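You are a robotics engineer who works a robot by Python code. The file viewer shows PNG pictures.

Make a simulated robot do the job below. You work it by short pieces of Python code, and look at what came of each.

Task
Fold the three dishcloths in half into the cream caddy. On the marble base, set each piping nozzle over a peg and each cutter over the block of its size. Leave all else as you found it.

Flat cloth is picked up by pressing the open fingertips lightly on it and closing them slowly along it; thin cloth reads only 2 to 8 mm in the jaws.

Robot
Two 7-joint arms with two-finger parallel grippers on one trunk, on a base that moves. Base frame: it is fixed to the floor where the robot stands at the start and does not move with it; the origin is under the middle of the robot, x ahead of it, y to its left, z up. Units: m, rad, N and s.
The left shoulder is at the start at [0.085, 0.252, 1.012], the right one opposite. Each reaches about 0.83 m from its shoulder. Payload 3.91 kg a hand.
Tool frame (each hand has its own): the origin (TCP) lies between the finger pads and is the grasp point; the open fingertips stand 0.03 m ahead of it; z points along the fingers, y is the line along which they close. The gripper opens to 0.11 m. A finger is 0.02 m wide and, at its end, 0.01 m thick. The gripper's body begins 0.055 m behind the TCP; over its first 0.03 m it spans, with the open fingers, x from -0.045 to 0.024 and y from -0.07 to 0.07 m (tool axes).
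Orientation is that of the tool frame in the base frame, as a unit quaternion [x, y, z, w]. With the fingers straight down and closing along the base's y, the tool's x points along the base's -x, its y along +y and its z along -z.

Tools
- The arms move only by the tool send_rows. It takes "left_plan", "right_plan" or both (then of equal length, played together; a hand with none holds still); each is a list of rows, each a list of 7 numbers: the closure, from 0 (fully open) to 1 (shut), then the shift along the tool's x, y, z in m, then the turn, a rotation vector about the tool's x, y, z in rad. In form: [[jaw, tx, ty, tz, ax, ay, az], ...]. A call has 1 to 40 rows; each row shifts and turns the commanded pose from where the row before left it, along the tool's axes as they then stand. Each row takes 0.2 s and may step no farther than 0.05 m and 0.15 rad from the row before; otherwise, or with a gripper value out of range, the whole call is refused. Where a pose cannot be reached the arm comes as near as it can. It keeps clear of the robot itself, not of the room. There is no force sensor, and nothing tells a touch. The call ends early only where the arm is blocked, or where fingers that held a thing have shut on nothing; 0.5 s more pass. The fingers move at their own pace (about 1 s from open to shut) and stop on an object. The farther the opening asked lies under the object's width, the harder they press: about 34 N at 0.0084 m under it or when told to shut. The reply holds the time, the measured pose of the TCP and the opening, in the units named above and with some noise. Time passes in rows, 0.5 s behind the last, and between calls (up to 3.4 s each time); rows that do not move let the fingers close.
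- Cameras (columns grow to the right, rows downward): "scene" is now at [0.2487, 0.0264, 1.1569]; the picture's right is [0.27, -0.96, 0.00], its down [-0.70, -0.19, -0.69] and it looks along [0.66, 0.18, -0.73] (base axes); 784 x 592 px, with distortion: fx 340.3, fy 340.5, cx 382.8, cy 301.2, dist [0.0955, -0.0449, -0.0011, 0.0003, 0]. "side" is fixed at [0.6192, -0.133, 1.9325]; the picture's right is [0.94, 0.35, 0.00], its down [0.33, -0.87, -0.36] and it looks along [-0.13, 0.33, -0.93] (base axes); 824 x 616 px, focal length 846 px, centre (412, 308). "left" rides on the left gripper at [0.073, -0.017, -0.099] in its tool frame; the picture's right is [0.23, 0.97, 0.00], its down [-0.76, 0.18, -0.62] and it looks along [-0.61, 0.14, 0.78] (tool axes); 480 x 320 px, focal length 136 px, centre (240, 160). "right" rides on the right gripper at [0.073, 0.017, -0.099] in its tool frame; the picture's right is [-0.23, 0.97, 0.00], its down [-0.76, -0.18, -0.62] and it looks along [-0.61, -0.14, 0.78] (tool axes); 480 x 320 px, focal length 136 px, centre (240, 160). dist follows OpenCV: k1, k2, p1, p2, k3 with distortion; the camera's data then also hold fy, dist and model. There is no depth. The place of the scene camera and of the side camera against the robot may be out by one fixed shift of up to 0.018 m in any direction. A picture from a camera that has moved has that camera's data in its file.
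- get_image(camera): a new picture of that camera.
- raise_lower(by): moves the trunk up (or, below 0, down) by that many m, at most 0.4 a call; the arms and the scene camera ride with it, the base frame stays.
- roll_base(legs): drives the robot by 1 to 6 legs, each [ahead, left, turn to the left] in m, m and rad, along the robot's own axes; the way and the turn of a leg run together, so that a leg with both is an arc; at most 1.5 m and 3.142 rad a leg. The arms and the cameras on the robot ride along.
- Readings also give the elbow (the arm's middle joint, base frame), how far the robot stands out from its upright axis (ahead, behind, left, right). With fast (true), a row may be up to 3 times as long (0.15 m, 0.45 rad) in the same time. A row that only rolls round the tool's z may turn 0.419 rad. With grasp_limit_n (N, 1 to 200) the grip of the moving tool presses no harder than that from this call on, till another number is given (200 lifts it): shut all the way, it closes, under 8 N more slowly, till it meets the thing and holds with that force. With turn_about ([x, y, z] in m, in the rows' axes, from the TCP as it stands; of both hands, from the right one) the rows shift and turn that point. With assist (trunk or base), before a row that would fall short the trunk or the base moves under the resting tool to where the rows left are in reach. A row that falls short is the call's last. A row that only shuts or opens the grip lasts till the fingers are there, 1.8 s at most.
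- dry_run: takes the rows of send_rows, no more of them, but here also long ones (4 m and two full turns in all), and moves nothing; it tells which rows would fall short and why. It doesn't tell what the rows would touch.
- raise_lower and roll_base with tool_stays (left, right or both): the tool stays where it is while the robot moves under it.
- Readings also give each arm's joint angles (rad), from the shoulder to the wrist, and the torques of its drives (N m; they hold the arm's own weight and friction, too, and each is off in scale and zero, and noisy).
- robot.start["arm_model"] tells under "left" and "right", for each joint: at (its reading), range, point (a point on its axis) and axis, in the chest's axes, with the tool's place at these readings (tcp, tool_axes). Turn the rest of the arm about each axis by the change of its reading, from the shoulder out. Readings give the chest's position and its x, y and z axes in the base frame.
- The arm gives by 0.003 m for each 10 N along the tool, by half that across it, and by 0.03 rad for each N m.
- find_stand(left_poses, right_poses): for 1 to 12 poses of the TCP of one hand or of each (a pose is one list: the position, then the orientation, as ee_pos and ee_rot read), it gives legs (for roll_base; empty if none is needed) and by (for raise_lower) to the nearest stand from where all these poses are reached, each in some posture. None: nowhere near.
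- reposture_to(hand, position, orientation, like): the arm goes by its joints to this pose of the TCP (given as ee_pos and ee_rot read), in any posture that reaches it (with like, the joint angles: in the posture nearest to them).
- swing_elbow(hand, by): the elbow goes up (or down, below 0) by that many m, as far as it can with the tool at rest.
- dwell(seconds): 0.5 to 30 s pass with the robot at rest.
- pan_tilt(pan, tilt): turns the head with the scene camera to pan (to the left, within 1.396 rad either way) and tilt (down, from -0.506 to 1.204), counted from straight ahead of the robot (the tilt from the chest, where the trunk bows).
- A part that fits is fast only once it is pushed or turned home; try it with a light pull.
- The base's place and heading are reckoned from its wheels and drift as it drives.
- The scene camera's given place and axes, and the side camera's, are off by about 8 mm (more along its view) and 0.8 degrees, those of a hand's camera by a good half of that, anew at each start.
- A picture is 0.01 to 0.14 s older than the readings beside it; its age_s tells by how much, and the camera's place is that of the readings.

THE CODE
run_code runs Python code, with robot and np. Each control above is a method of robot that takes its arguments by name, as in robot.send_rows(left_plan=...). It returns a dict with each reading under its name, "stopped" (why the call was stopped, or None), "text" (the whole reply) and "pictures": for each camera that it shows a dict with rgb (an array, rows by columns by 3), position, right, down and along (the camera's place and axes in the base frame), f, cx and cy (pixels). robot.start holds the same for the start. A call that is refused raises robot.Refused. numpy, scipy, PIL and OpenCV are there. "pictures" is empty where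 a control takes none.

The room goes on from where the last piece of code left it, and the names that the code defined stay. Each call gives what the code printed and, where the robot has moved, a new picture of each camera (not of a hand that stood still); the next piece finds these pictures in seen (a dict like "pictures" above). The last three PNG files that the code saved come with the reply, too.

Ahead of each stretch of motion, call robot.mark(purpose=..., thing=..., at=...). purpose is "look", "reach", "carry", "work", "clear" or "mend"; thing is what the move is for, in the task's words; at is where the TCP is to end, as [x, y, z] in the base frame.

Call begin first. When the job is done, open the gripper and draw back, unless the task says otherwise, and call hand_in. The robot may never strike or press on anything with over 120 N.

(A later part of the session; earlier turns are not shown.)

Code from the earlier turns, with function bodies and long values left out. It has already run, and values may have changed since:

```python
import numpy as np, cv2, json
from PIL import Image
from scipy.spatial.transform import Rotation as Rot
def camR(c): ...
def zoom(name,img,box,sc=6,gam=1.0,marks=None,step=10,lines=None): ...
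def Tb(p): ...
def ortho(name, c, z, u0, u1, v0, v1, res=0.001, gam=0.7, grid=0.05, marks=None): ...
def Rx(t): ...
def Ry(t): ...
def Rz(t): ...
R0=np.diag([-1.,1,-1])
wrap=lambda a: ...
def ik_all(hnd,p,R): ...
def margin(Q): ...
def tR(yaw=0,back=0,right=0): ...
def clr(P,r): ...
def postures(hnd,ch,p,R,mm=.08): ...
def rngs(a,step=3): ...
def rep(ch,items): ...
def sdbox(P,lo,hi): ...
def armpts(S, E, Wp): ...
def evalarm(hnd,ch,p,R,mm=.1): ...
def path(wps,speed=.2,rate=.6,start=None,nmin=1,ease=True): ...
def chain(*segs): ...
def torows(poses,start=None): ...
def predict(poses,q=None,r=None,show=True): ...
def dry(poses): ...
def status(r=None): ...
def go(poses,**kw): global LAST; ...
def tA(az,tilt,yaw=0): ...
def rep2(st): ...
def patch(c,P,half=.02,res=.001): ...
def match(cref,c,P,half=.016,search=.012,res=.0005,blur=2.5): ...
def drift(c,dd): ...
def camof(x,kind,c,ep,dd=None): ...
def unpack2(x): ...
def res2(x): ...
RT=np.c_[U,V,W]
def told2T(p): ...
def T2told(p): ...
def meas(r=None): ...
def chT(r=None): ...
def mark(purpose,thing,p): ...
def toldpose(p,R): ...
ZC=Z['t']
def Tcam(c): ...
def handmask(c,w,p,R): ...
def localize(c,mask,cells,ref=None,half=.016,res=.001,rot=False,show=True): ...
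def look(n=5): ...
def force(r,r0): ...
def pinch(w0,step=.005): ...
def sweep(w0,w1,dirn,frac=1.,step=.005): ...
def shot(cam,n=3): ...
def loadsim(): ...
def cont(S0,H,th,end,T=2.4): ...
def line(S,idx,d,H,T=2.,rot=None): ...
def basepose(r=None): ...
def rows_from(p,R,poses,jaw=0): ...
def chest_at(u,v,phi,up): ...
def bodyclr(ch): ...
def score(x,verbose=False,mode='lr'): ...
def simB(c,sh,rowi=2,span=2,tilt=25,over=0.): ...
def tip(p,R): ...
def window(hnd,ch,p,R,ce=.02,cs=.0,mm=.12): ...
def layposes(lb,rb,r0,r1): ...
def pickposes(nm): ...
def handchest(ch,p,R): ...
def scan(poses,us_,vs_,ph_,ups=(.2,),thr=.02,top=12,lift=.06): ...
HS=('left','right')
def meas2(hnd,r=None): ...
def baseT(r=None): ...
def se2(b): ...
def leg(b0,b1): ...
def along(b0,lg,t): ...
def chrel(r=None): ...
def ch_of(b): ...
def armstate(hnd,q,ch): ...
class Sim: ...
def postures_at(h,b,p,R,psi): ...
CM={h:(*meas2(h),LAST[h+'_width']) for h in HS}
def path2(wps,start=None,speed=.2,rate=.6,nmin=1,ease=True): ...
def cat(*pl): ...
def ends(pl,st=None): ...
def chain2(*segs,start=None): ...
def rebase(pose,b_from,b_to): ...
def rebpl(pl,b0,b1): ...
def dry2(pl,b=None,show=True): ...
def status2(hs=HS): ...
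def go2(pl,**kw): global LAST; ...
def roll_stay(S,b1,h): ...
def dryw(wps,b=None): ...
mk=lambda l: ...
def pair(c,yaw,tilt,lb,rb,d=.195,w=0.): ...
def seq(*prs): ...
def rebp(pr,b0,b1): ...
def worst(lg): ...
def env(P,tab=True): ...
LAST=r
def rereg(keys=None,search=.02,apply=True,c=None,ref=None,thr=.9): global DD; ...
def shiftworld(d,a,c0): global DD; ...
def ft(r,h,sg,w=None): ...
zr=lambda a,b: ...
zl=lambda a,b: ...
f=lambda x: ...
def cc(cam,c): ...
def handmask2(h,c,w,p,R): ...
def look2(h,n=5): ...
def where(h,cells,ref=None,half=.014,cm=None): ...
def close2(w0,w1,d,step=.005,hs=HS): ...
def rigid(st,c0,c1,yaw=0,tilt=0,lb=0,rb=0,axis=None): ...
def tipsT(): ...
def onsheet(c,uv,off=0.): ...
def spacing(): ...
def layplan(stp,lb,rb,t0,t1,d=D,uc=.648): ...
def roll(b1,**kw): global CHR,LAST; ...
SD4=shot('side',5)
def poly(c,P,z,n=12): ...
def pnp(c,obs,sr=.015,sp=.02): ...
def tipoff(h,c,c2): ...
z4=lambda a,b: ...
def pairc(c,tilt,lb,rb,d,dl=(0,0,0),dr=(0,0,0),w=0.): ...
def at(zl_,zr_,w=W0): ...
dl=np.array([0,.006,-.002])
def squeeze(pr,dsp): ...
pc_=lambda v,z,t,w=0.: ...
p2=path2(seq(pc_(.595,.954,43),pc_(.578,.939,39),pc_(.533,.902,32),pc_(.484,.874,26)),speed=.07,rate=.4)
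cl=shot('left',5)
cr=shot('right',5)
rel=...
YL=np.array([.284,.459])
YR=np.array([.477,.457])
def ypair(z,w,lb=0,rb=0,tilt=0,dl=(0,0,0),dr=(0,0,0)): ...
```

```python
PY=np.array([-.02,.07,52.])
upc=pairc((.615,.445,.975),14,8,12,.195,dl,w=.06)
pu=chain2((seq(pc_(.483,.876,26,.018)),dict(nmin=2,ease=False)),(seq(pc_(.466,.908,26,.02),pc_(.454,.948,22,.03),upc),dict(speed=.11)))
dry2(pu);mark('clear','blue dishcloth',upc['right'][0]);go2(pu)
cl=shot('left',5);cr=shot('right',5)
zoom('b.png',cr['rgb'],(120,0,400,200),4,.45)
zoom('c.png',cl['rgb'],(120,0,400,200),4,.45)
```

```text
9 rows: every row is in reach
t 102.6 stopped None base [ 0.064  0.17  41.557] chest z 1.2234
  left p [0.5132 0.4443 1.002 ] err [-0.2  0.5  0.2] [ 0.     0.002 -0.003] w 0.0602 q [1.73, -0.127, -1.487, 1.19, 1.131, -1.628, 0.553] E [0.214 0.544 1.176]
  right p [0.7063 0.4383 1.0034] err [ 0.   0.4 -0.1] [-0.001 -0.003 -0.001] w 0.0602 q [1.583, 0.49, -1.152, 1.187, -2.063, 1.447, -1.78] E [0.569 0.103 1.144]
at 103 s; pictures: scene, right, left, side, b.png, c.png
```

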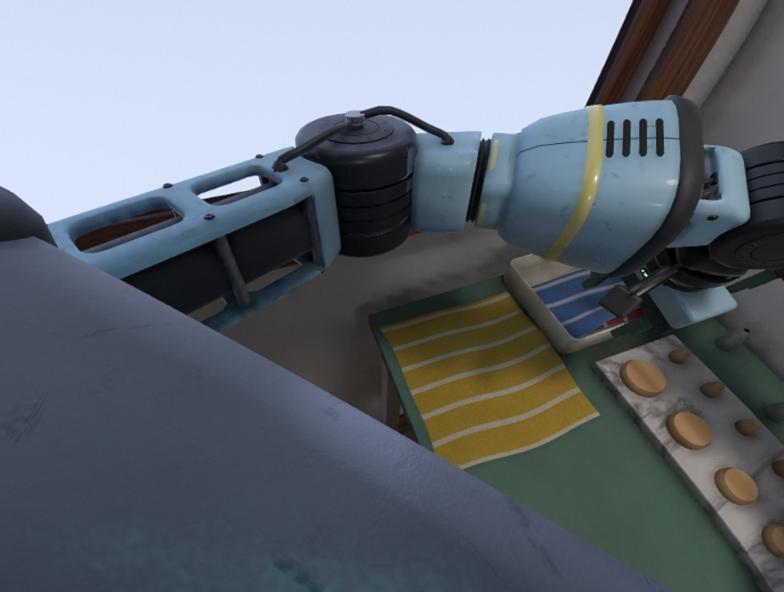

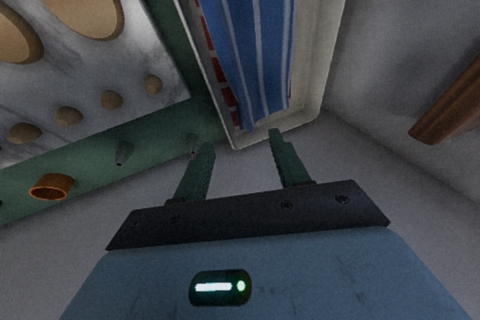

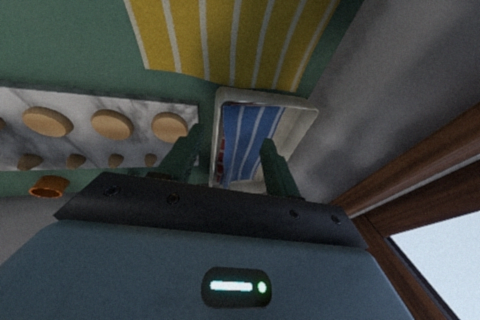

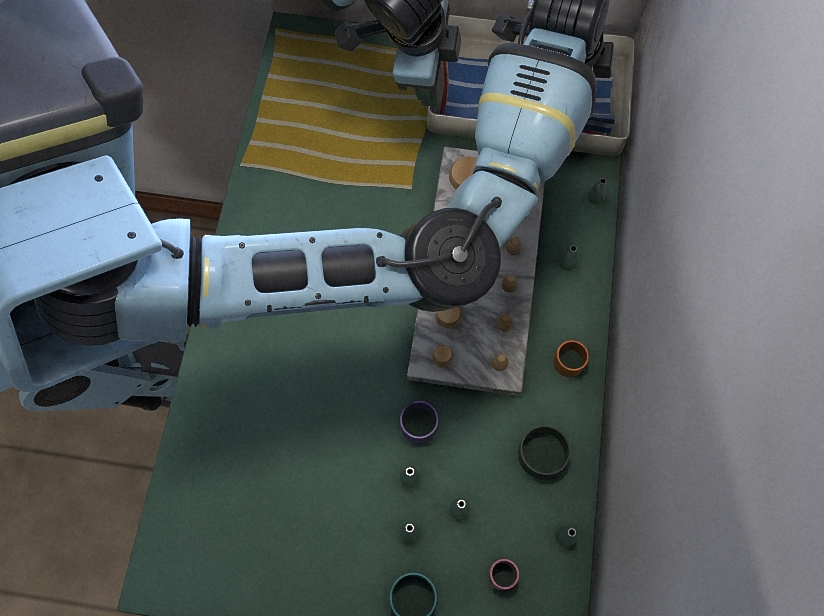

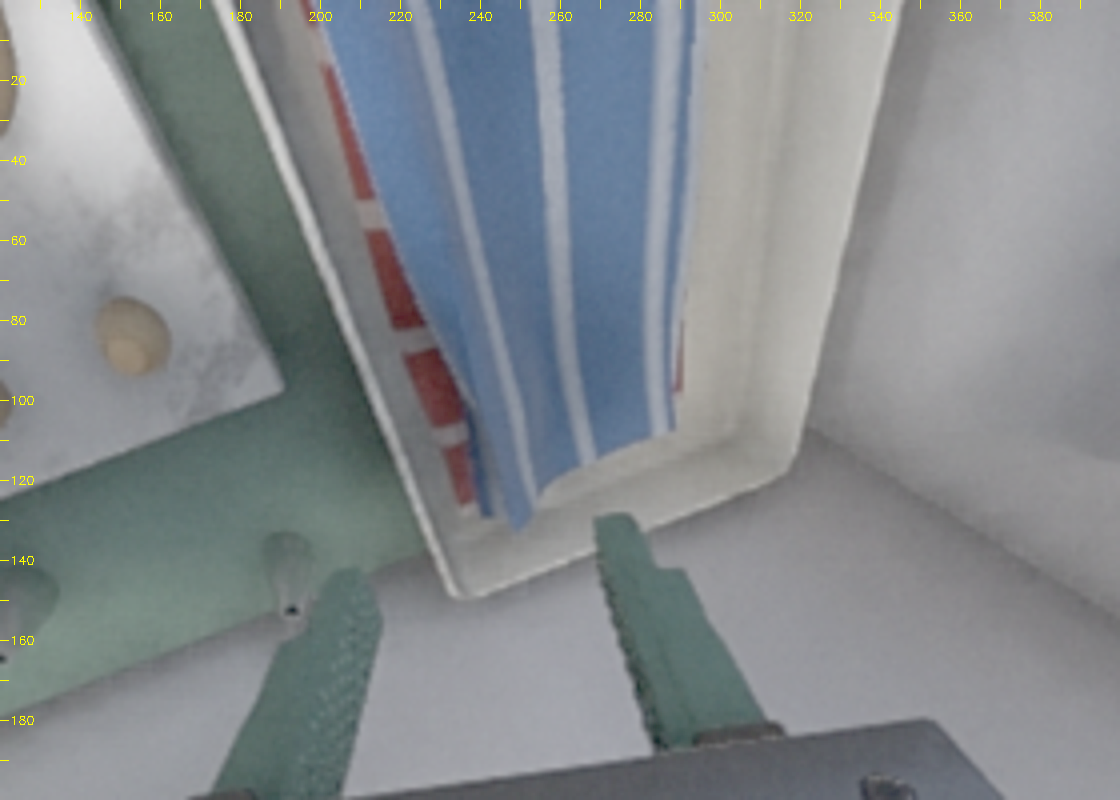

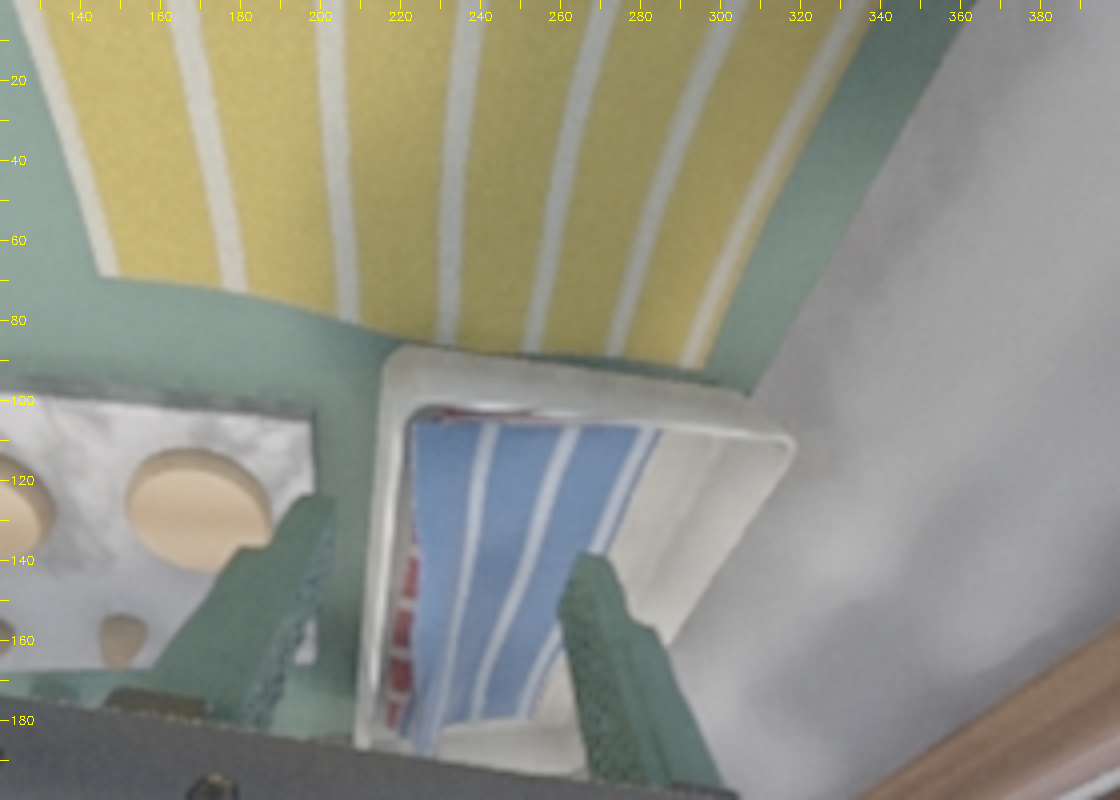

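```python
Sim().roll(PY)
mark('reach','yellow dishcloth',ypair(.885,.078)['right'][0])
roll(PY);rereg(search=.025,thr=.85);print(baseT(),tipsT())
```

```text
roll: gap 0.026 body 0.031 err 0.000
   l arm 0.051 hand 0.121 chest 0.002 lim 0.27(j2) minz 1.003 | p [0.372 0.42  1.003] E [0.06 0.46 1.18] q [ 1.73 -0.13 -1.49  1.19  1.13 -1.63  0.55]
   r arm 0.093 hand 0.068 chest 0.073 lim 0.56(j6) minz 1.005 | p [0.563 0.45  1.005] E [0.49 0.1  1.14] q [ 1.58  0.49 -1.15  1.19 -2.06  1.45 -1.78]
t 104.5 stopped None base [-2.2000e-02  7.0000e-02  5.2402e+01] chest z 1.2233
  left p [0.3707 0.4237 1.0015] err [0. 0. 0.] [0. 0. 0.] w 0.0602 q [1.73, -0.129, -1.489, 1.187, 1.131, -1.628, 0.552] E [0.059 0.465 1.176]
  right p [0.5618 0.4542 1.0028] err [0. 0. 0.] [0. 0. 0.] w 0.0602 q [1.583, 0.49, -1.152, 1.185, -2.063, 1.445, -1.78] E [0.489 0.099 1.144]
n 4 shift mm [-0.7 -1.5] at [0.51 0.38] turn deg -0.68 median res 0.07 ['m_nl', 't_y5', 't_y6', 't_yfr']
[-2.68383941e-02  7.51884688e-02  5.17196569e+01] {'left': array([0.37332141, 0.43157731, 0.97265656]), 'right': array([0.56699649, 0.4600653 , 0.97434007])}
at 104 s; pictures: scene, right, left, side
```

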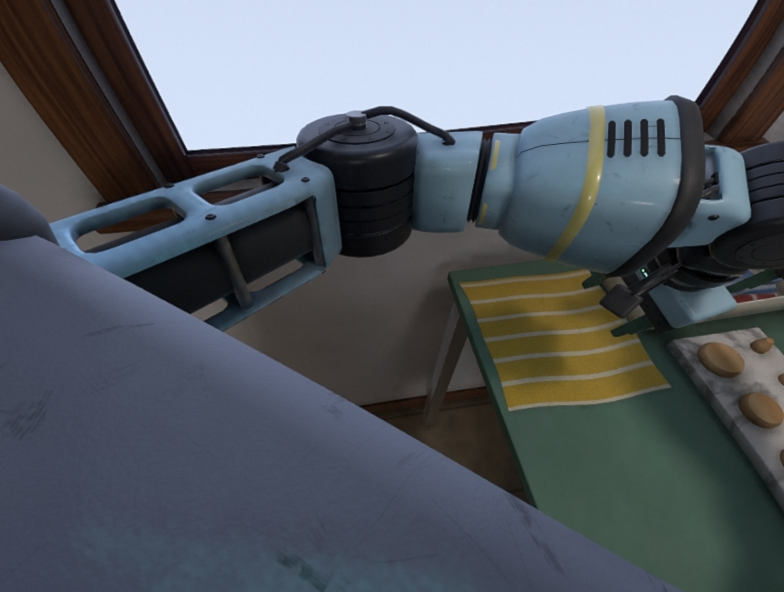

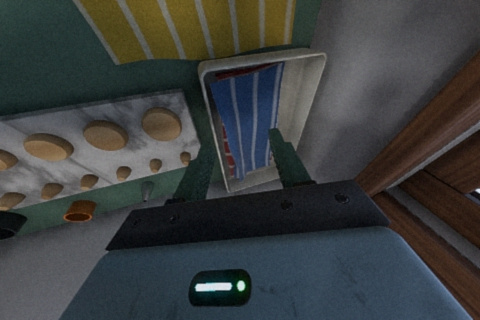

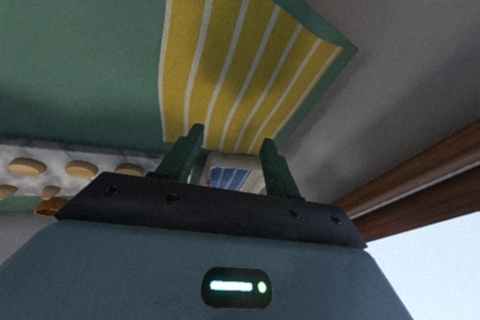

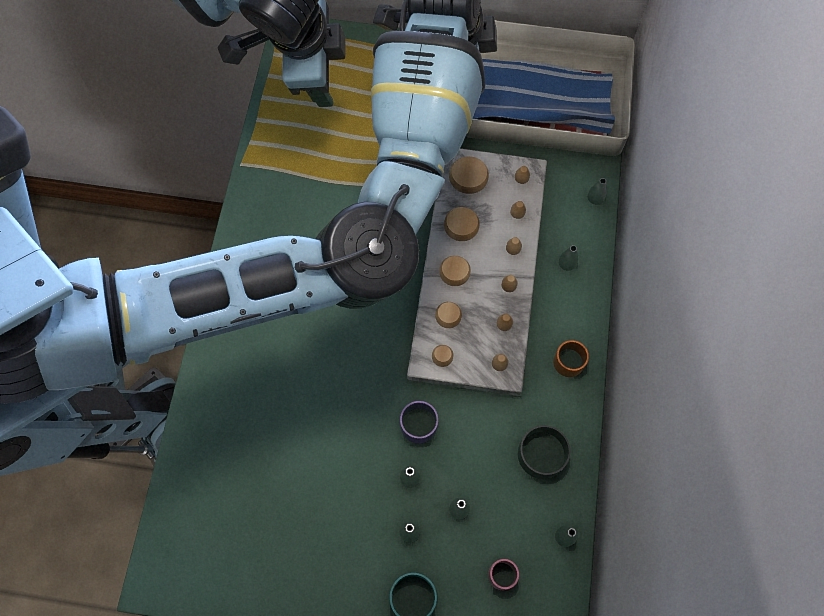

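```python
s=shot('side',5);cr=shot('right',5)
zoom('a.png',s['rgb'],(460,30,650,160),5,.6)
zoom('b.png',cr['rgb'],(190,40,340,200),6,.5)
ortho('c.png',SD4,ZC,.23,.53,.31,.61,res=.0004,marks=[YL,YR])
ycells=[(u,v,ZC) for u in np.arange(.256,.50,.027) for v in np.arange(.335,.59,.0208)]
for h in HS: o=where(h,ycells,ref=SD4,half=.012)
```

```text
cells 76 71 ncc 0.933 offset mm [ -2.05 -16.96   3.31   0.44  -0.24  -0.62]
   left tip true-told mm [ -1.5 -17.    3.7] turn [ 0.0044 -0.0024 -0.0062]
cells 14 6 ncc 0.988 offset mm [-5.28 -4.07  2.85  0.03  0.23  0.21]
   right tip true-told mm [-5.6 -3.8  2.6] turn [0.0003 0.0023 0.0021]
at 104 s; pictures: a.png, b.png, c.png
```

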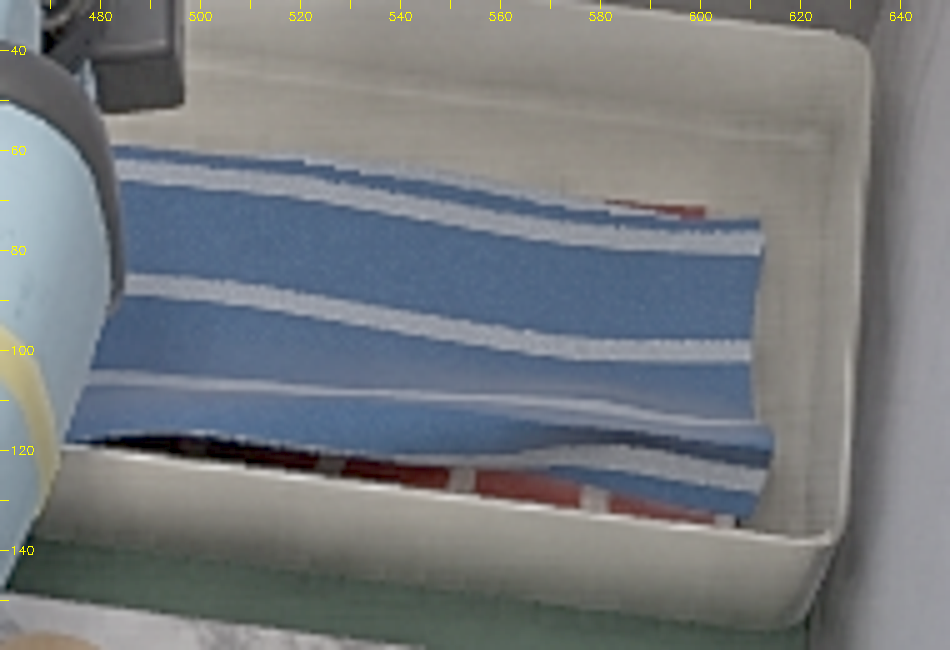

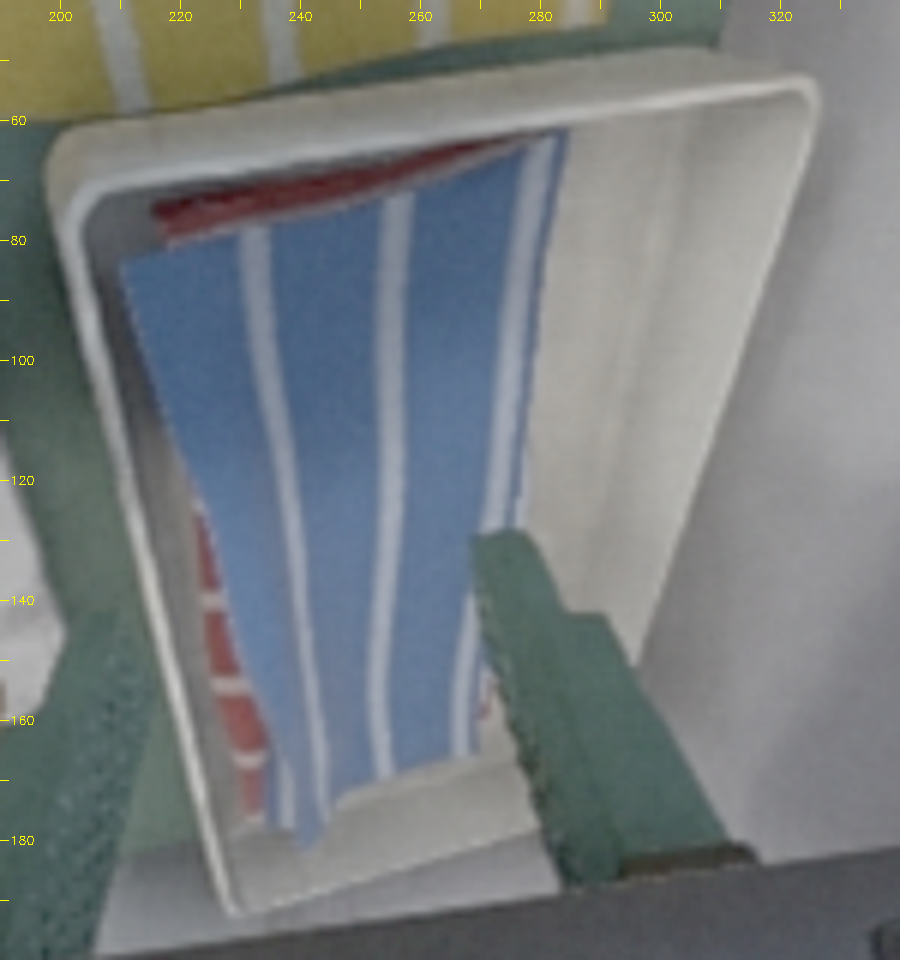

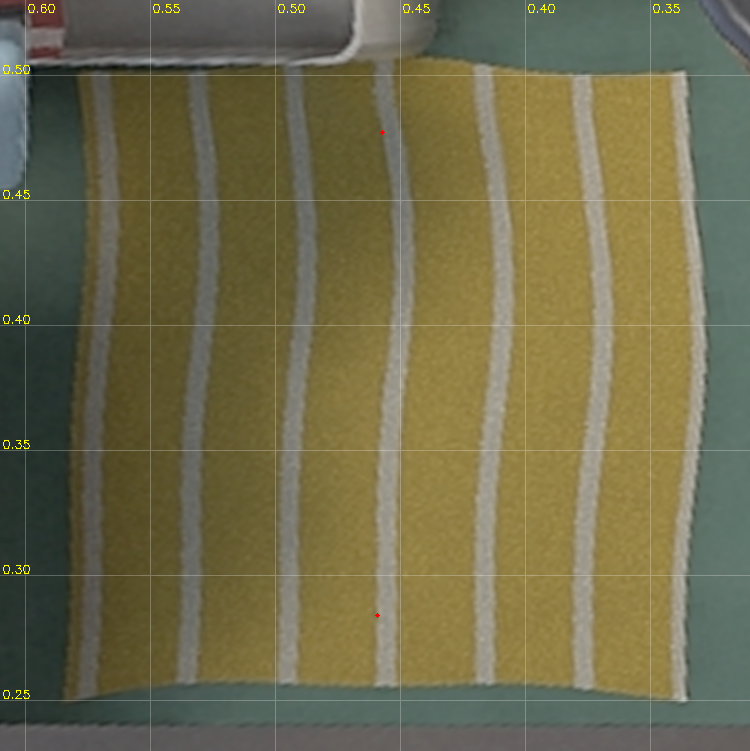

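```python
oL=np.array([-.0015,-.016,0]);oR=np.array([-.005,-.005,0])
YL=np.array([.285,.459]);YR=np.array([.477,.4568])
pd=path2(seq(ypair(.935,.075,3,3,3,-oL,-oR),ypair(.885,.078,dl=-oL,dr=-oR)),speed=.14)
Sim().rows(pd,'down');dry2(pd)
go2(pd)
for h in HS: globals()['w_'+h]=where(h,ycells,ref=SD4,half=.012)
```

```text
down: gap 0.027 body 0.101 err 0.000
   l arm 0.058 hand 0.075 chest 0.011 lim 0.35(j2) minz 0.915 | p [0.287 0.475 0.915] E [-0.02  0.53  1.12] q [ 1.56  0.16 -1.47  1.32  1.27 -1.54  0.26]
   r arm 0.110 hand 0.088 chest 0.048 lim 0.38(j6) minz 0.915 | p [0.482 0.462 0.915] E [0.44 0.16 1.12] q [ 1.52  0.26 -1.21  0.93 -2.    1.58 -1.63]
7 rows: every row is in reach
t 106.3 stopped None base [-2.700e-02  7.500e-02  5.172e+01] chest z 1.223
  left p [0.2862 0.4746 0.915 ] err [-0.3 -0.4  0. ] [ 0.002 -0.002 -0.   ] w 0.0771 q [1.562, 0.157, -1.47, 1.323, 1.265, -1.548, 0.257] E [-0.018  0.524  1.121]
  right p [0.4809 0.4613 0.9157] err [-1.1 -0.5  0.7] [-0.    -0.002 -0.   ] w 0.0771 q [1.522, 0.258, -1.218, 0.932, -1.99, 1.573, -1.63] E [0.435 0.156 1.117]
cells 31 20 ncc 0.906 offset mm [-2.62 21.54  3.29  0.73 -2.57  0.12]
   left tip true-told mm [ 0.6 22.5  5.3] turn [ 0.0073 -0.0257  0.0012]
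cells 45 39 ncc 0.934 offset mm [-2.96 -8.44  3.95  1.51  1.47  0.77]
   right tip true-told mm [-4.7 -5.9  2.6] turn [0.0151 0.0147 0.0077]
at 106 s; pictures: scene, right, left, side
```

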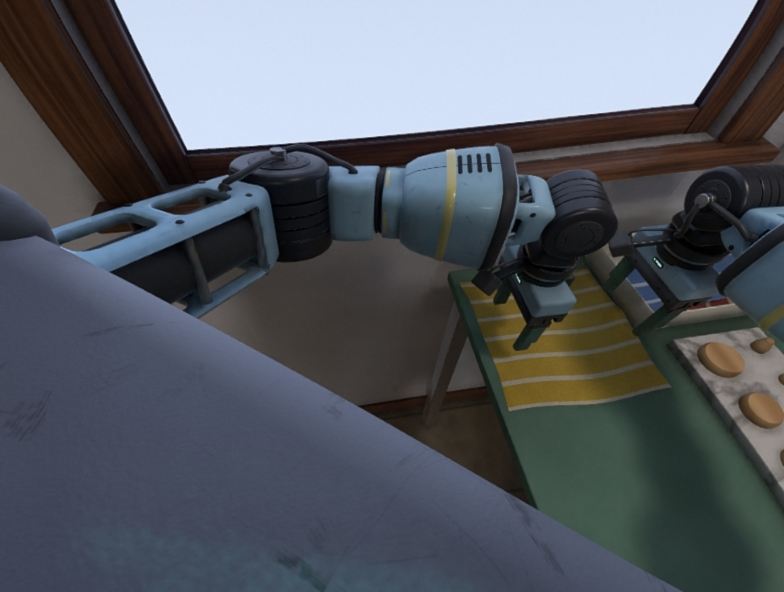

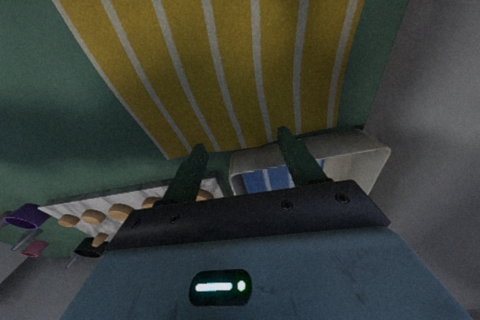

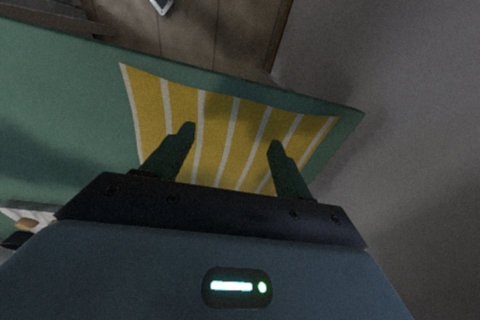

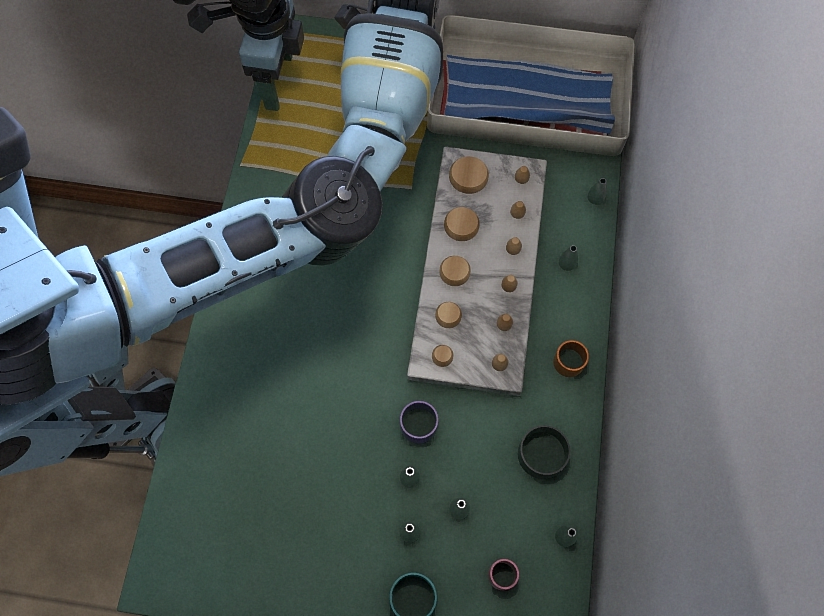

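```python
def where2(h,cells,ref=None,half=.014,pre=(0,0,0),cm=None):
    c,m=cm or look2(h);c1=dict(c);c1['position']=c['position']+RT@np.array(pre,float)
    d,c2=localize(c1,m,cells,ref=ref,half=half,rot=True,show=True);p,R=meas2(h);t=RT@(p+.03*R[:,2])
    Rr=camR(c2).T@camR(c);t2=c2['position']+Rr@(t-c['position']);o=Tb(t2-t);rv_=Tb(Rot.from_matrix(Rr).as_rotvec())
    print('  ',h,'tip true-told mm',(o*1e3).round(1),'turn',rv_.round(4),'true tip',(Tb(t2)).round(4));return o,rv_,c2
w_left=where2('left',ycells,SD4,.012,(-.0015,-.017,.004));w_right=where2('right',ycells,SD4,.012,(-.004,-.007,.003))
w_left=where2('left',ycells,SD4,.015,(-.0015,-.017,.004));w_right=where2('right',ycells,SD4,.015,(-.004,-.007,.003))
a=ortho(None,w_left[2],ZC,.23,.40,.31,.61,res=.0005,marks=[YL]);b=ortho(None,SD4,ZC,.23,.40,.31,.61,res=.0005,marks=[YL])
c=ortho(None,w_right[2],ZC,.36,.53,.31,.61,res=.0005,marks=[YR]);d=ortho(None,SD4,ZC,.36,.53,.31,.61,res=.0005,marks=[YR])
Image.fromarray(np.vstack([np.hstack([c,d]),np.hstack([a,b])])).save('a.png')
```

```text
cells 29 25 ncc 0.954 offset mm [ 0.82 -0.2  -0.27  0.65 -1.09 -0.45]
   left tip true-told mm [  0.7 -16.7   4.6] turn [ 0.0065 -0.0109 -0.0045] true tip [0.287  0.458  0.8896]
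cells 47 40 ncc 0.927 offset mm [-12.91  -0.76   1.89   1.57   0.9   -2.02]
   right tip true-told mm [-18.4  -7.3   4. ] turn [ 0.0157  0.009  -0.0202] true tip [0.4625 0.4541 0.8897]
cells 29 25 ncc 0.953 offset mm [ 1.86  0.99 -0.21  0.04 -0.52 -0.55]
   left tip true-told mm [  1.1 -16.3   4.2] turn [ 0.0004 -0.0052 -0.0055] true tip [0.2873 0.4583 0.8892]
cells 44 40 ncc 0.916 offset mm [-14.05  -0.56   1.98   1.57   0.87  -2.4 ]
   right tip true-told mm [-19.6  -7.3   4.1] turn [ 0.0157  0.0087 -0.024 ] true tip [0.4614 0.454  0.8898]
at 106 s; pictures: a.png
```

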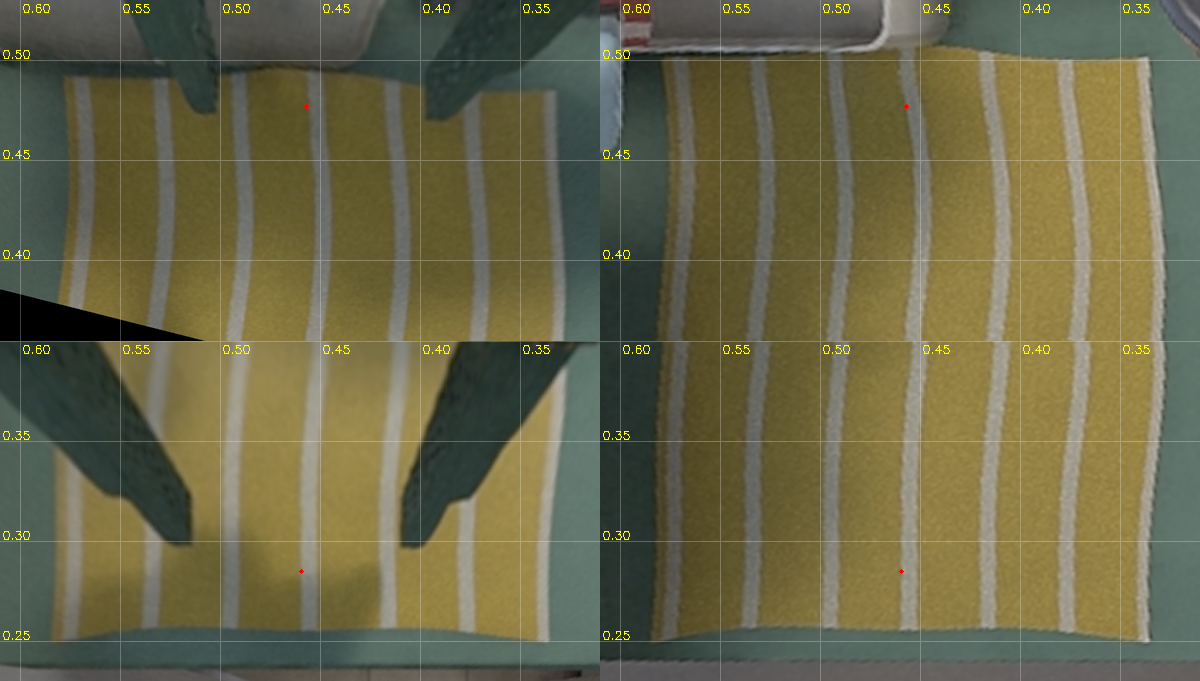

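```python
cm=look2('right');c=cm[0]
ecells=ycells+[(.501,v,ZC) for v in (.335,.345,.36,.377,.39,.40,.417,.43)]*3
w_right=where2('right',ecells,SD4,.011,(-.003,-.008,.004),cm=cm)
c_=ortho(None,w_right[2],ZC,.36,.53,.31,.61,res=.0005,marks=[YR]);d=ortho(None,SD4,ZC,.36,.53,.31,.61,res=.0005,marks=[YR])
Image.fromarray(np.vstack([np.hstack([c_,d]),np.hstack([d,(c_//2+d//2)])])).save('a.png')
```

```text
cells 51 45 ncc 0.934 offset mm [ 0.02 -1.18  0.21  1.88  1.6   1.01]
   right tip true-told mm [-4.9 -6.   2.7] turn [0.0188 0.016  0.0101] true tip [0.4761 0.4554 0.8884]
at 106 s; pictures: a.png
```

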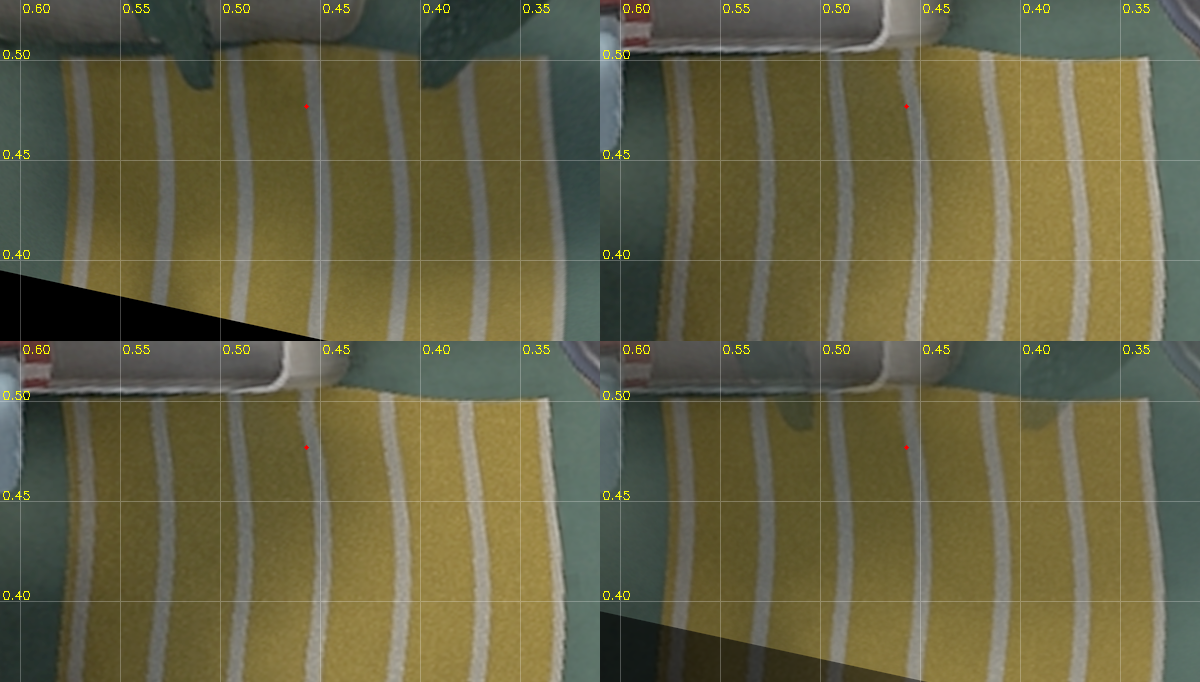

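```python
RL=Rx(-.004)@Ry(.004)@R0;RR=Rx(-.017)@Ry(-.008)@Rz(-.008)@R0
tL=np.array([.2845-.001,.4588+.0165,0]);tRr=np.array([.478+.0049,.456+.006,0])
def yp(zl,zr,w): return {'left':(tip(tL+[0,0,zl-.03],RL),RL,w),'right':(tip(tRr+[0,0,zr-.03],RR),RR,w)}
pl=chain2((seq(yp(.8815,.882,.078)),dict(speed=.07)),(seq(yp(.8742,.875,.078)),dict(speed=.02,ease=False)))
Sim().rows(pl);mark('reach','yellow dishcloth',pl['right'][-1][0]);go2(pl)
for h in HS: print(h,LAST[h+'_joint torques'] if h+'_joint torques' in LAST else '')
w_left=where2('left',ycells,SD4,.012,(.001,-.0165,.0045));w_right=where2('right',ecells,SD4,.011,(-.003,-.008,.004))
a=ortho(None,w_left[2],ZC,.23,.36,.31,.61,res=.0003,marks=[YL])
c=ortho(None,w_right[2],ZC,.40,.53,.31,.61,res=.0003,marks=[YR])
Image.fromarray(np.vstack([c,a])).save('a.png')
```

```text
rows: gap 0.039 body 0.101 err 0.000
   l arm 0.053 hand 0.076 chest 0.034 lim 0.47(j6) minz 0.874 | p [0.284 0.475 0.874] E [-0.02  0.52  1.1 ] q [ 1.5   0.15 -1.5   1.27  1.23 -1.48  0.23]
   r arm 0.097 hand 0.089 chest 0.042 lim 0.44(j6) minz 0.875 | p [0.483 0.463 0.875] E [0.42 0.17 1.1 ] q [ 1.48  0.21 -1.24  0.82 -2.02  1.5  -1.67]
t 107.6 stopped None base [-2.700e-02  7.500e-02  5.172e+01] chest z 1.2231
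  left p [0.283  0.4752 0.876 ] err [-0.6 -0.2  1.8] [ 0.    -0.004 -0.   ] w 0.0771 q [1.501, 0.15, -1.492, 1.279, 1.223, -1.489, 0.229] E [-0.02   0.518  1.101]
  right p [0.4828 0.4627 0.8772] err [0.1 0.2 2.2] [ 0.002 -0.001  0.006] w 0.0771 q [1.489, 0.209, -1.246, 0.815, -2.011, 1.503, -1.674] E [0.422 0.165 1.105]
left [17.84, -1.5, 6.77, 1.96, -0.04, 0.11, -0.01]
right [16.49, -1.05, 3.14, 2.39, -0.09, -0.24, -0.04]
cells 16 12 ncc 0.962 offset mm [ 0.63  0.08  0.43  0.11  0.04 -0.55]
   left tip true-told mm [  1.6 -16.7   4.9] turn [ 0.0011  0.0004 -0.0055] true tip [0.2846 0.4584 0.8509]
cells 40 34 ncc 0.917 offset mm [-10.14   0.86   1.5    1.37   1.34  -1.43]
   right tip true-told mm [-15.1  -6.5   4.2] turn [ 0.0137  0.0134 -0.0143] true tip [0.4679 0.4558 0.8514]
at 108 s; pictures: scene, right, left, side, a.png
```

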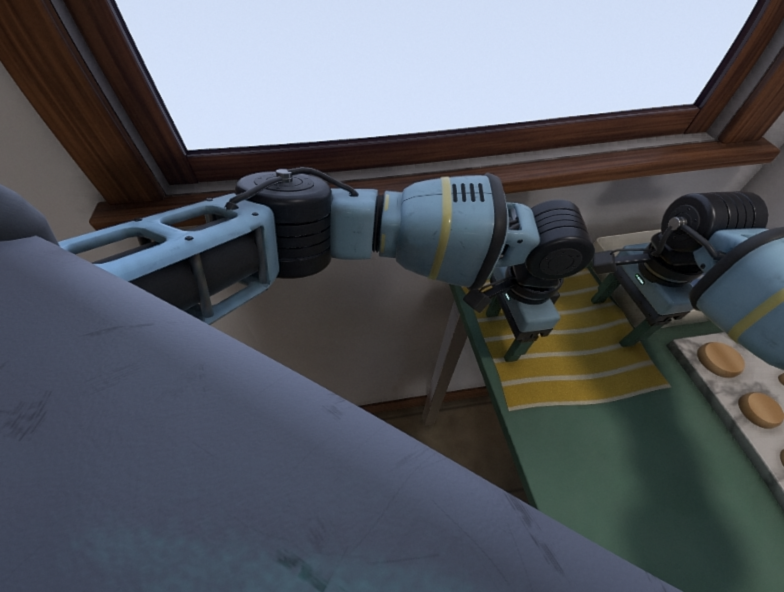

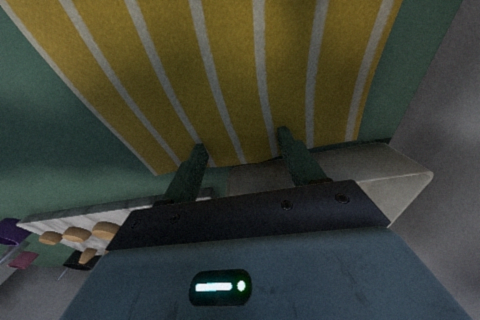

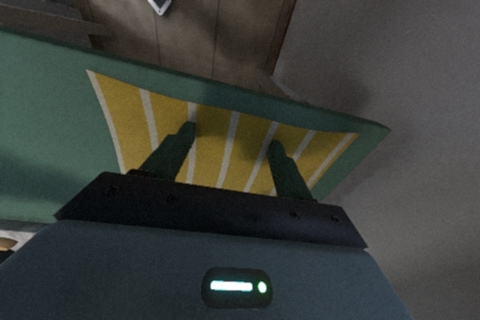

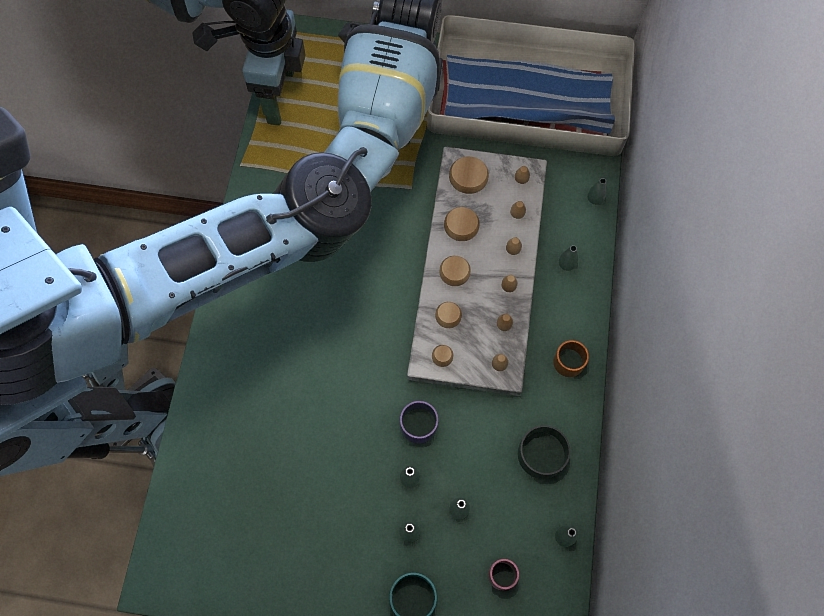

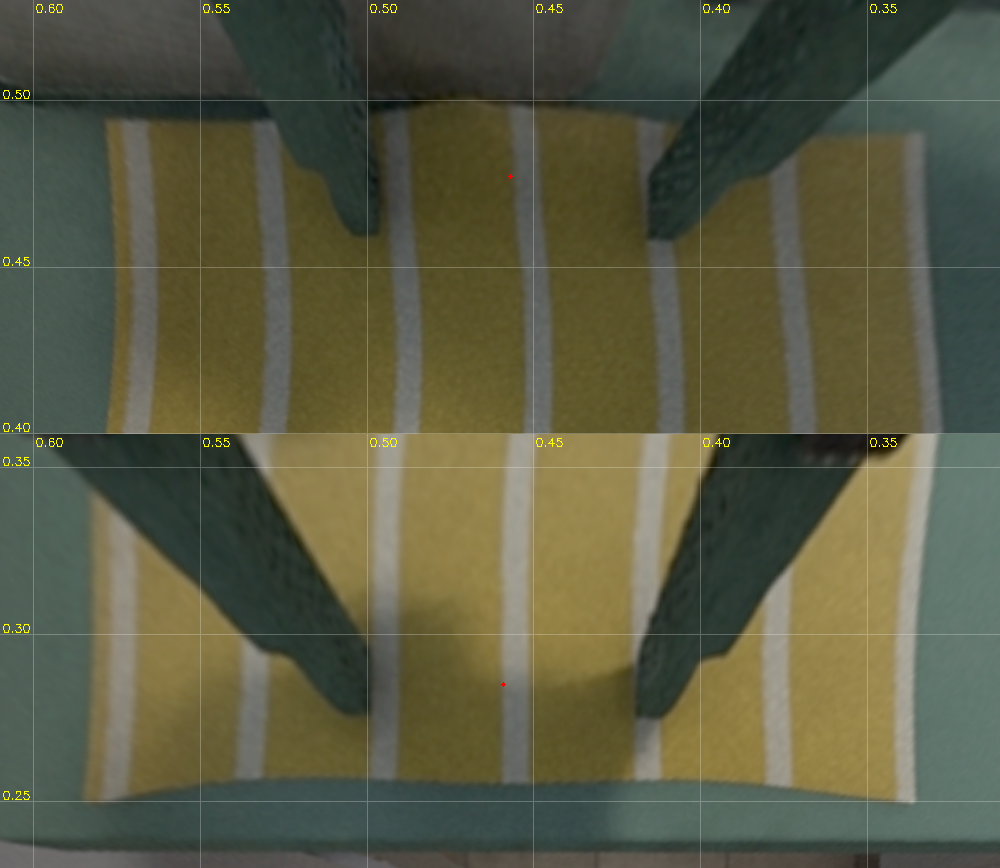

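```python
mark('work','yellow dishcloth',CM['right'][0])
go2(close2(.078,.048,{'left':(-.0003,0,0),'right':(.0003,0,-.0002)}))
def fixcam(h,c,ref):
    """apply the same true-minus-told correction as in ref=(told cam, true cam)"""
    c0,c1=ref;Rr=camR(c1).T@camR(c0);c2=dict(c);c2['position']=c['position']+c1['position']-c0['position']
    for k in('right','down','along'):c2[k]=Rr@c[k]
    return c2
def camoff(h,o,rv_):
    c=shot(h,5);p,R=meas2(h);t=RT@(p+.03*R[:,2]);Rr=Rot.from_rotvec(RT@np.array(rv_)).as_matrix();c2=dict(c)
    c2['position']=t+RT@np.array(o)+Rr@(c['position']-t)
    for k in('right','down','along'):c2[k]=Rr@c[k]
    return c2
def yview():
    a=ortho(None,camoff('left',(.0016,-.0167,.0049),(.001,0,-.0055)),ZC,.23,.36,.31,.61,res=.0003,marks=[YL])
    c=ortho(None,camoff('right',(-.005,-.006,.0035),(.016,.015,.008)),ZC,.40,.53,.31,.61,res=.0003,marks=[YR])
    Image.fromarray(np.vstack([c,a])).save('a.png')
yview()
```

```text
t 110.2 stopped None base [-2.700e-02  7.500e-02  5.172e+01] chest z 1.223
  left p [0.2828 0.4749 0.8759] err [-0.5 -0.5  1.7] [ 0.007  0.002 -0.   ] w 0.0477 q [1.503, 0.147, -1.494, 1.276, 1.222, -1.494, 0.23] E [-0.019  0.518  1.101]
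  right p [0.4824 0.4628 0.877 ] err [-0.6  0.3  2.2] [ 0.002 -0.007 -0.004] w 0.0478 q [1.489, 0.208, -1.248, 0.819, -2.014, 1.503, -1.662] E [0.421 0.165 1.104]
at 110 s; pictures: scene, right, left, side, a.png
```

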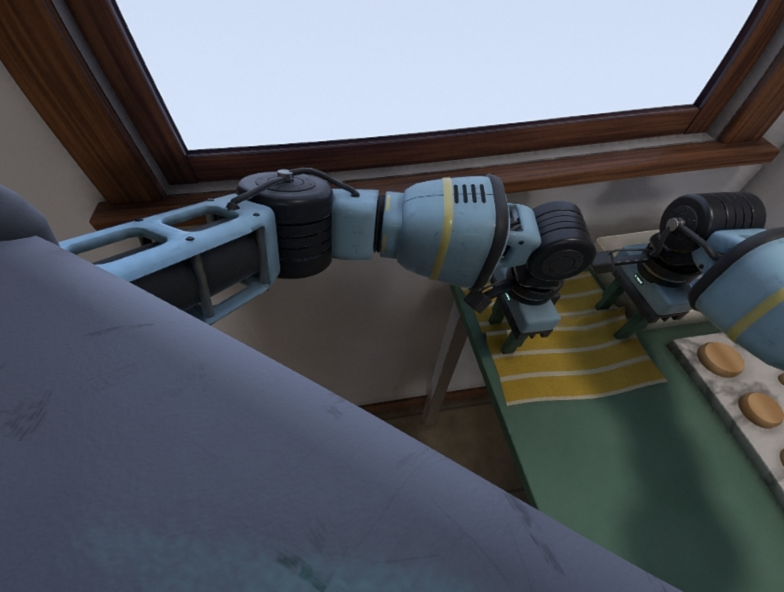

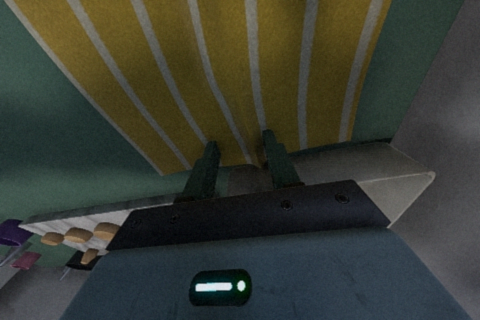

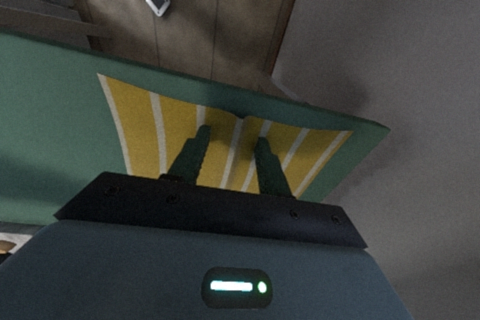

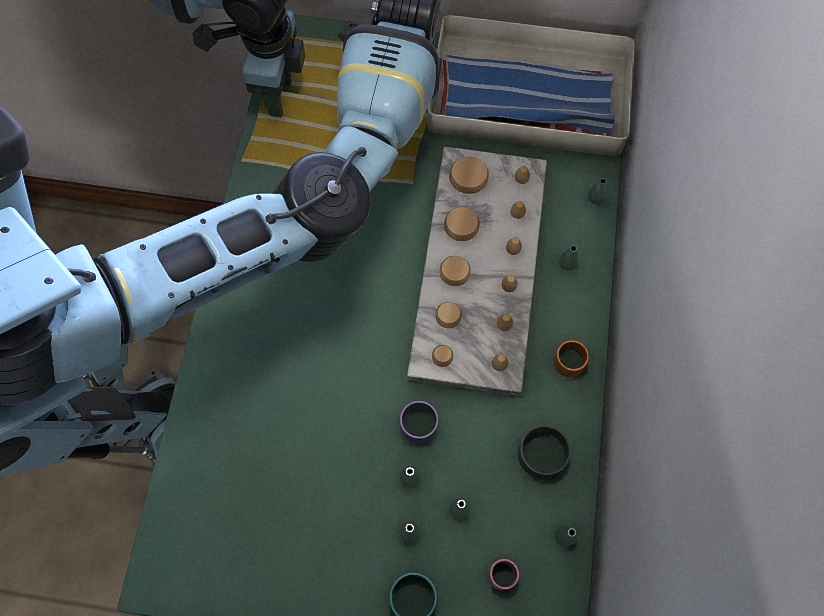

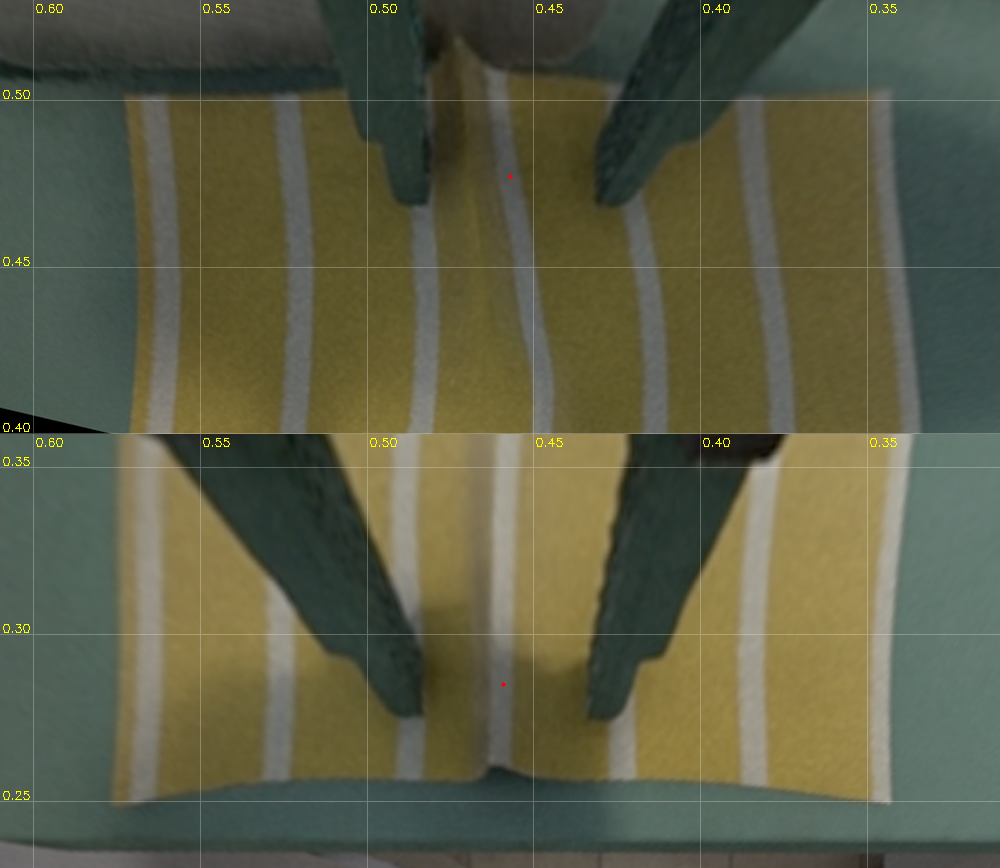

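```python
pl=close2(.048,0,{'left':(-.0007,0,0),'right':(.0007,0,-.0003)})
pl=cat(pl,{h:[pl[h][-1]] for h in HS})
go2(pl);yview();print(spacing())
```

```text
t 114.6 stopped None base [-2.700e-02  7.500e-02  5.172e+01] chest z 1.223
  left p [0.2825 0.475  0.8759] err [-0.1 -0.5  1.7] [-0.004 -0.001 -0.002] w 0.0026 q [1.499, 0.15, -1.489, 1.278, 1.225, -1.492, 0.225] E [-0.021  0.517  1.101]
  right p [0.4827 0.4632 0.8771] err [-0.9  0.6  2.6] [0.004 0.003 0.004] w 0.0029 q [1.489, 0.209, -1.244, 0.813, -2.007, 1.499, -1.676] E [0.422 0.165 1.105]
0.20082846219675507
at 115 s; pictures: scene, right, left, side, a.png
```

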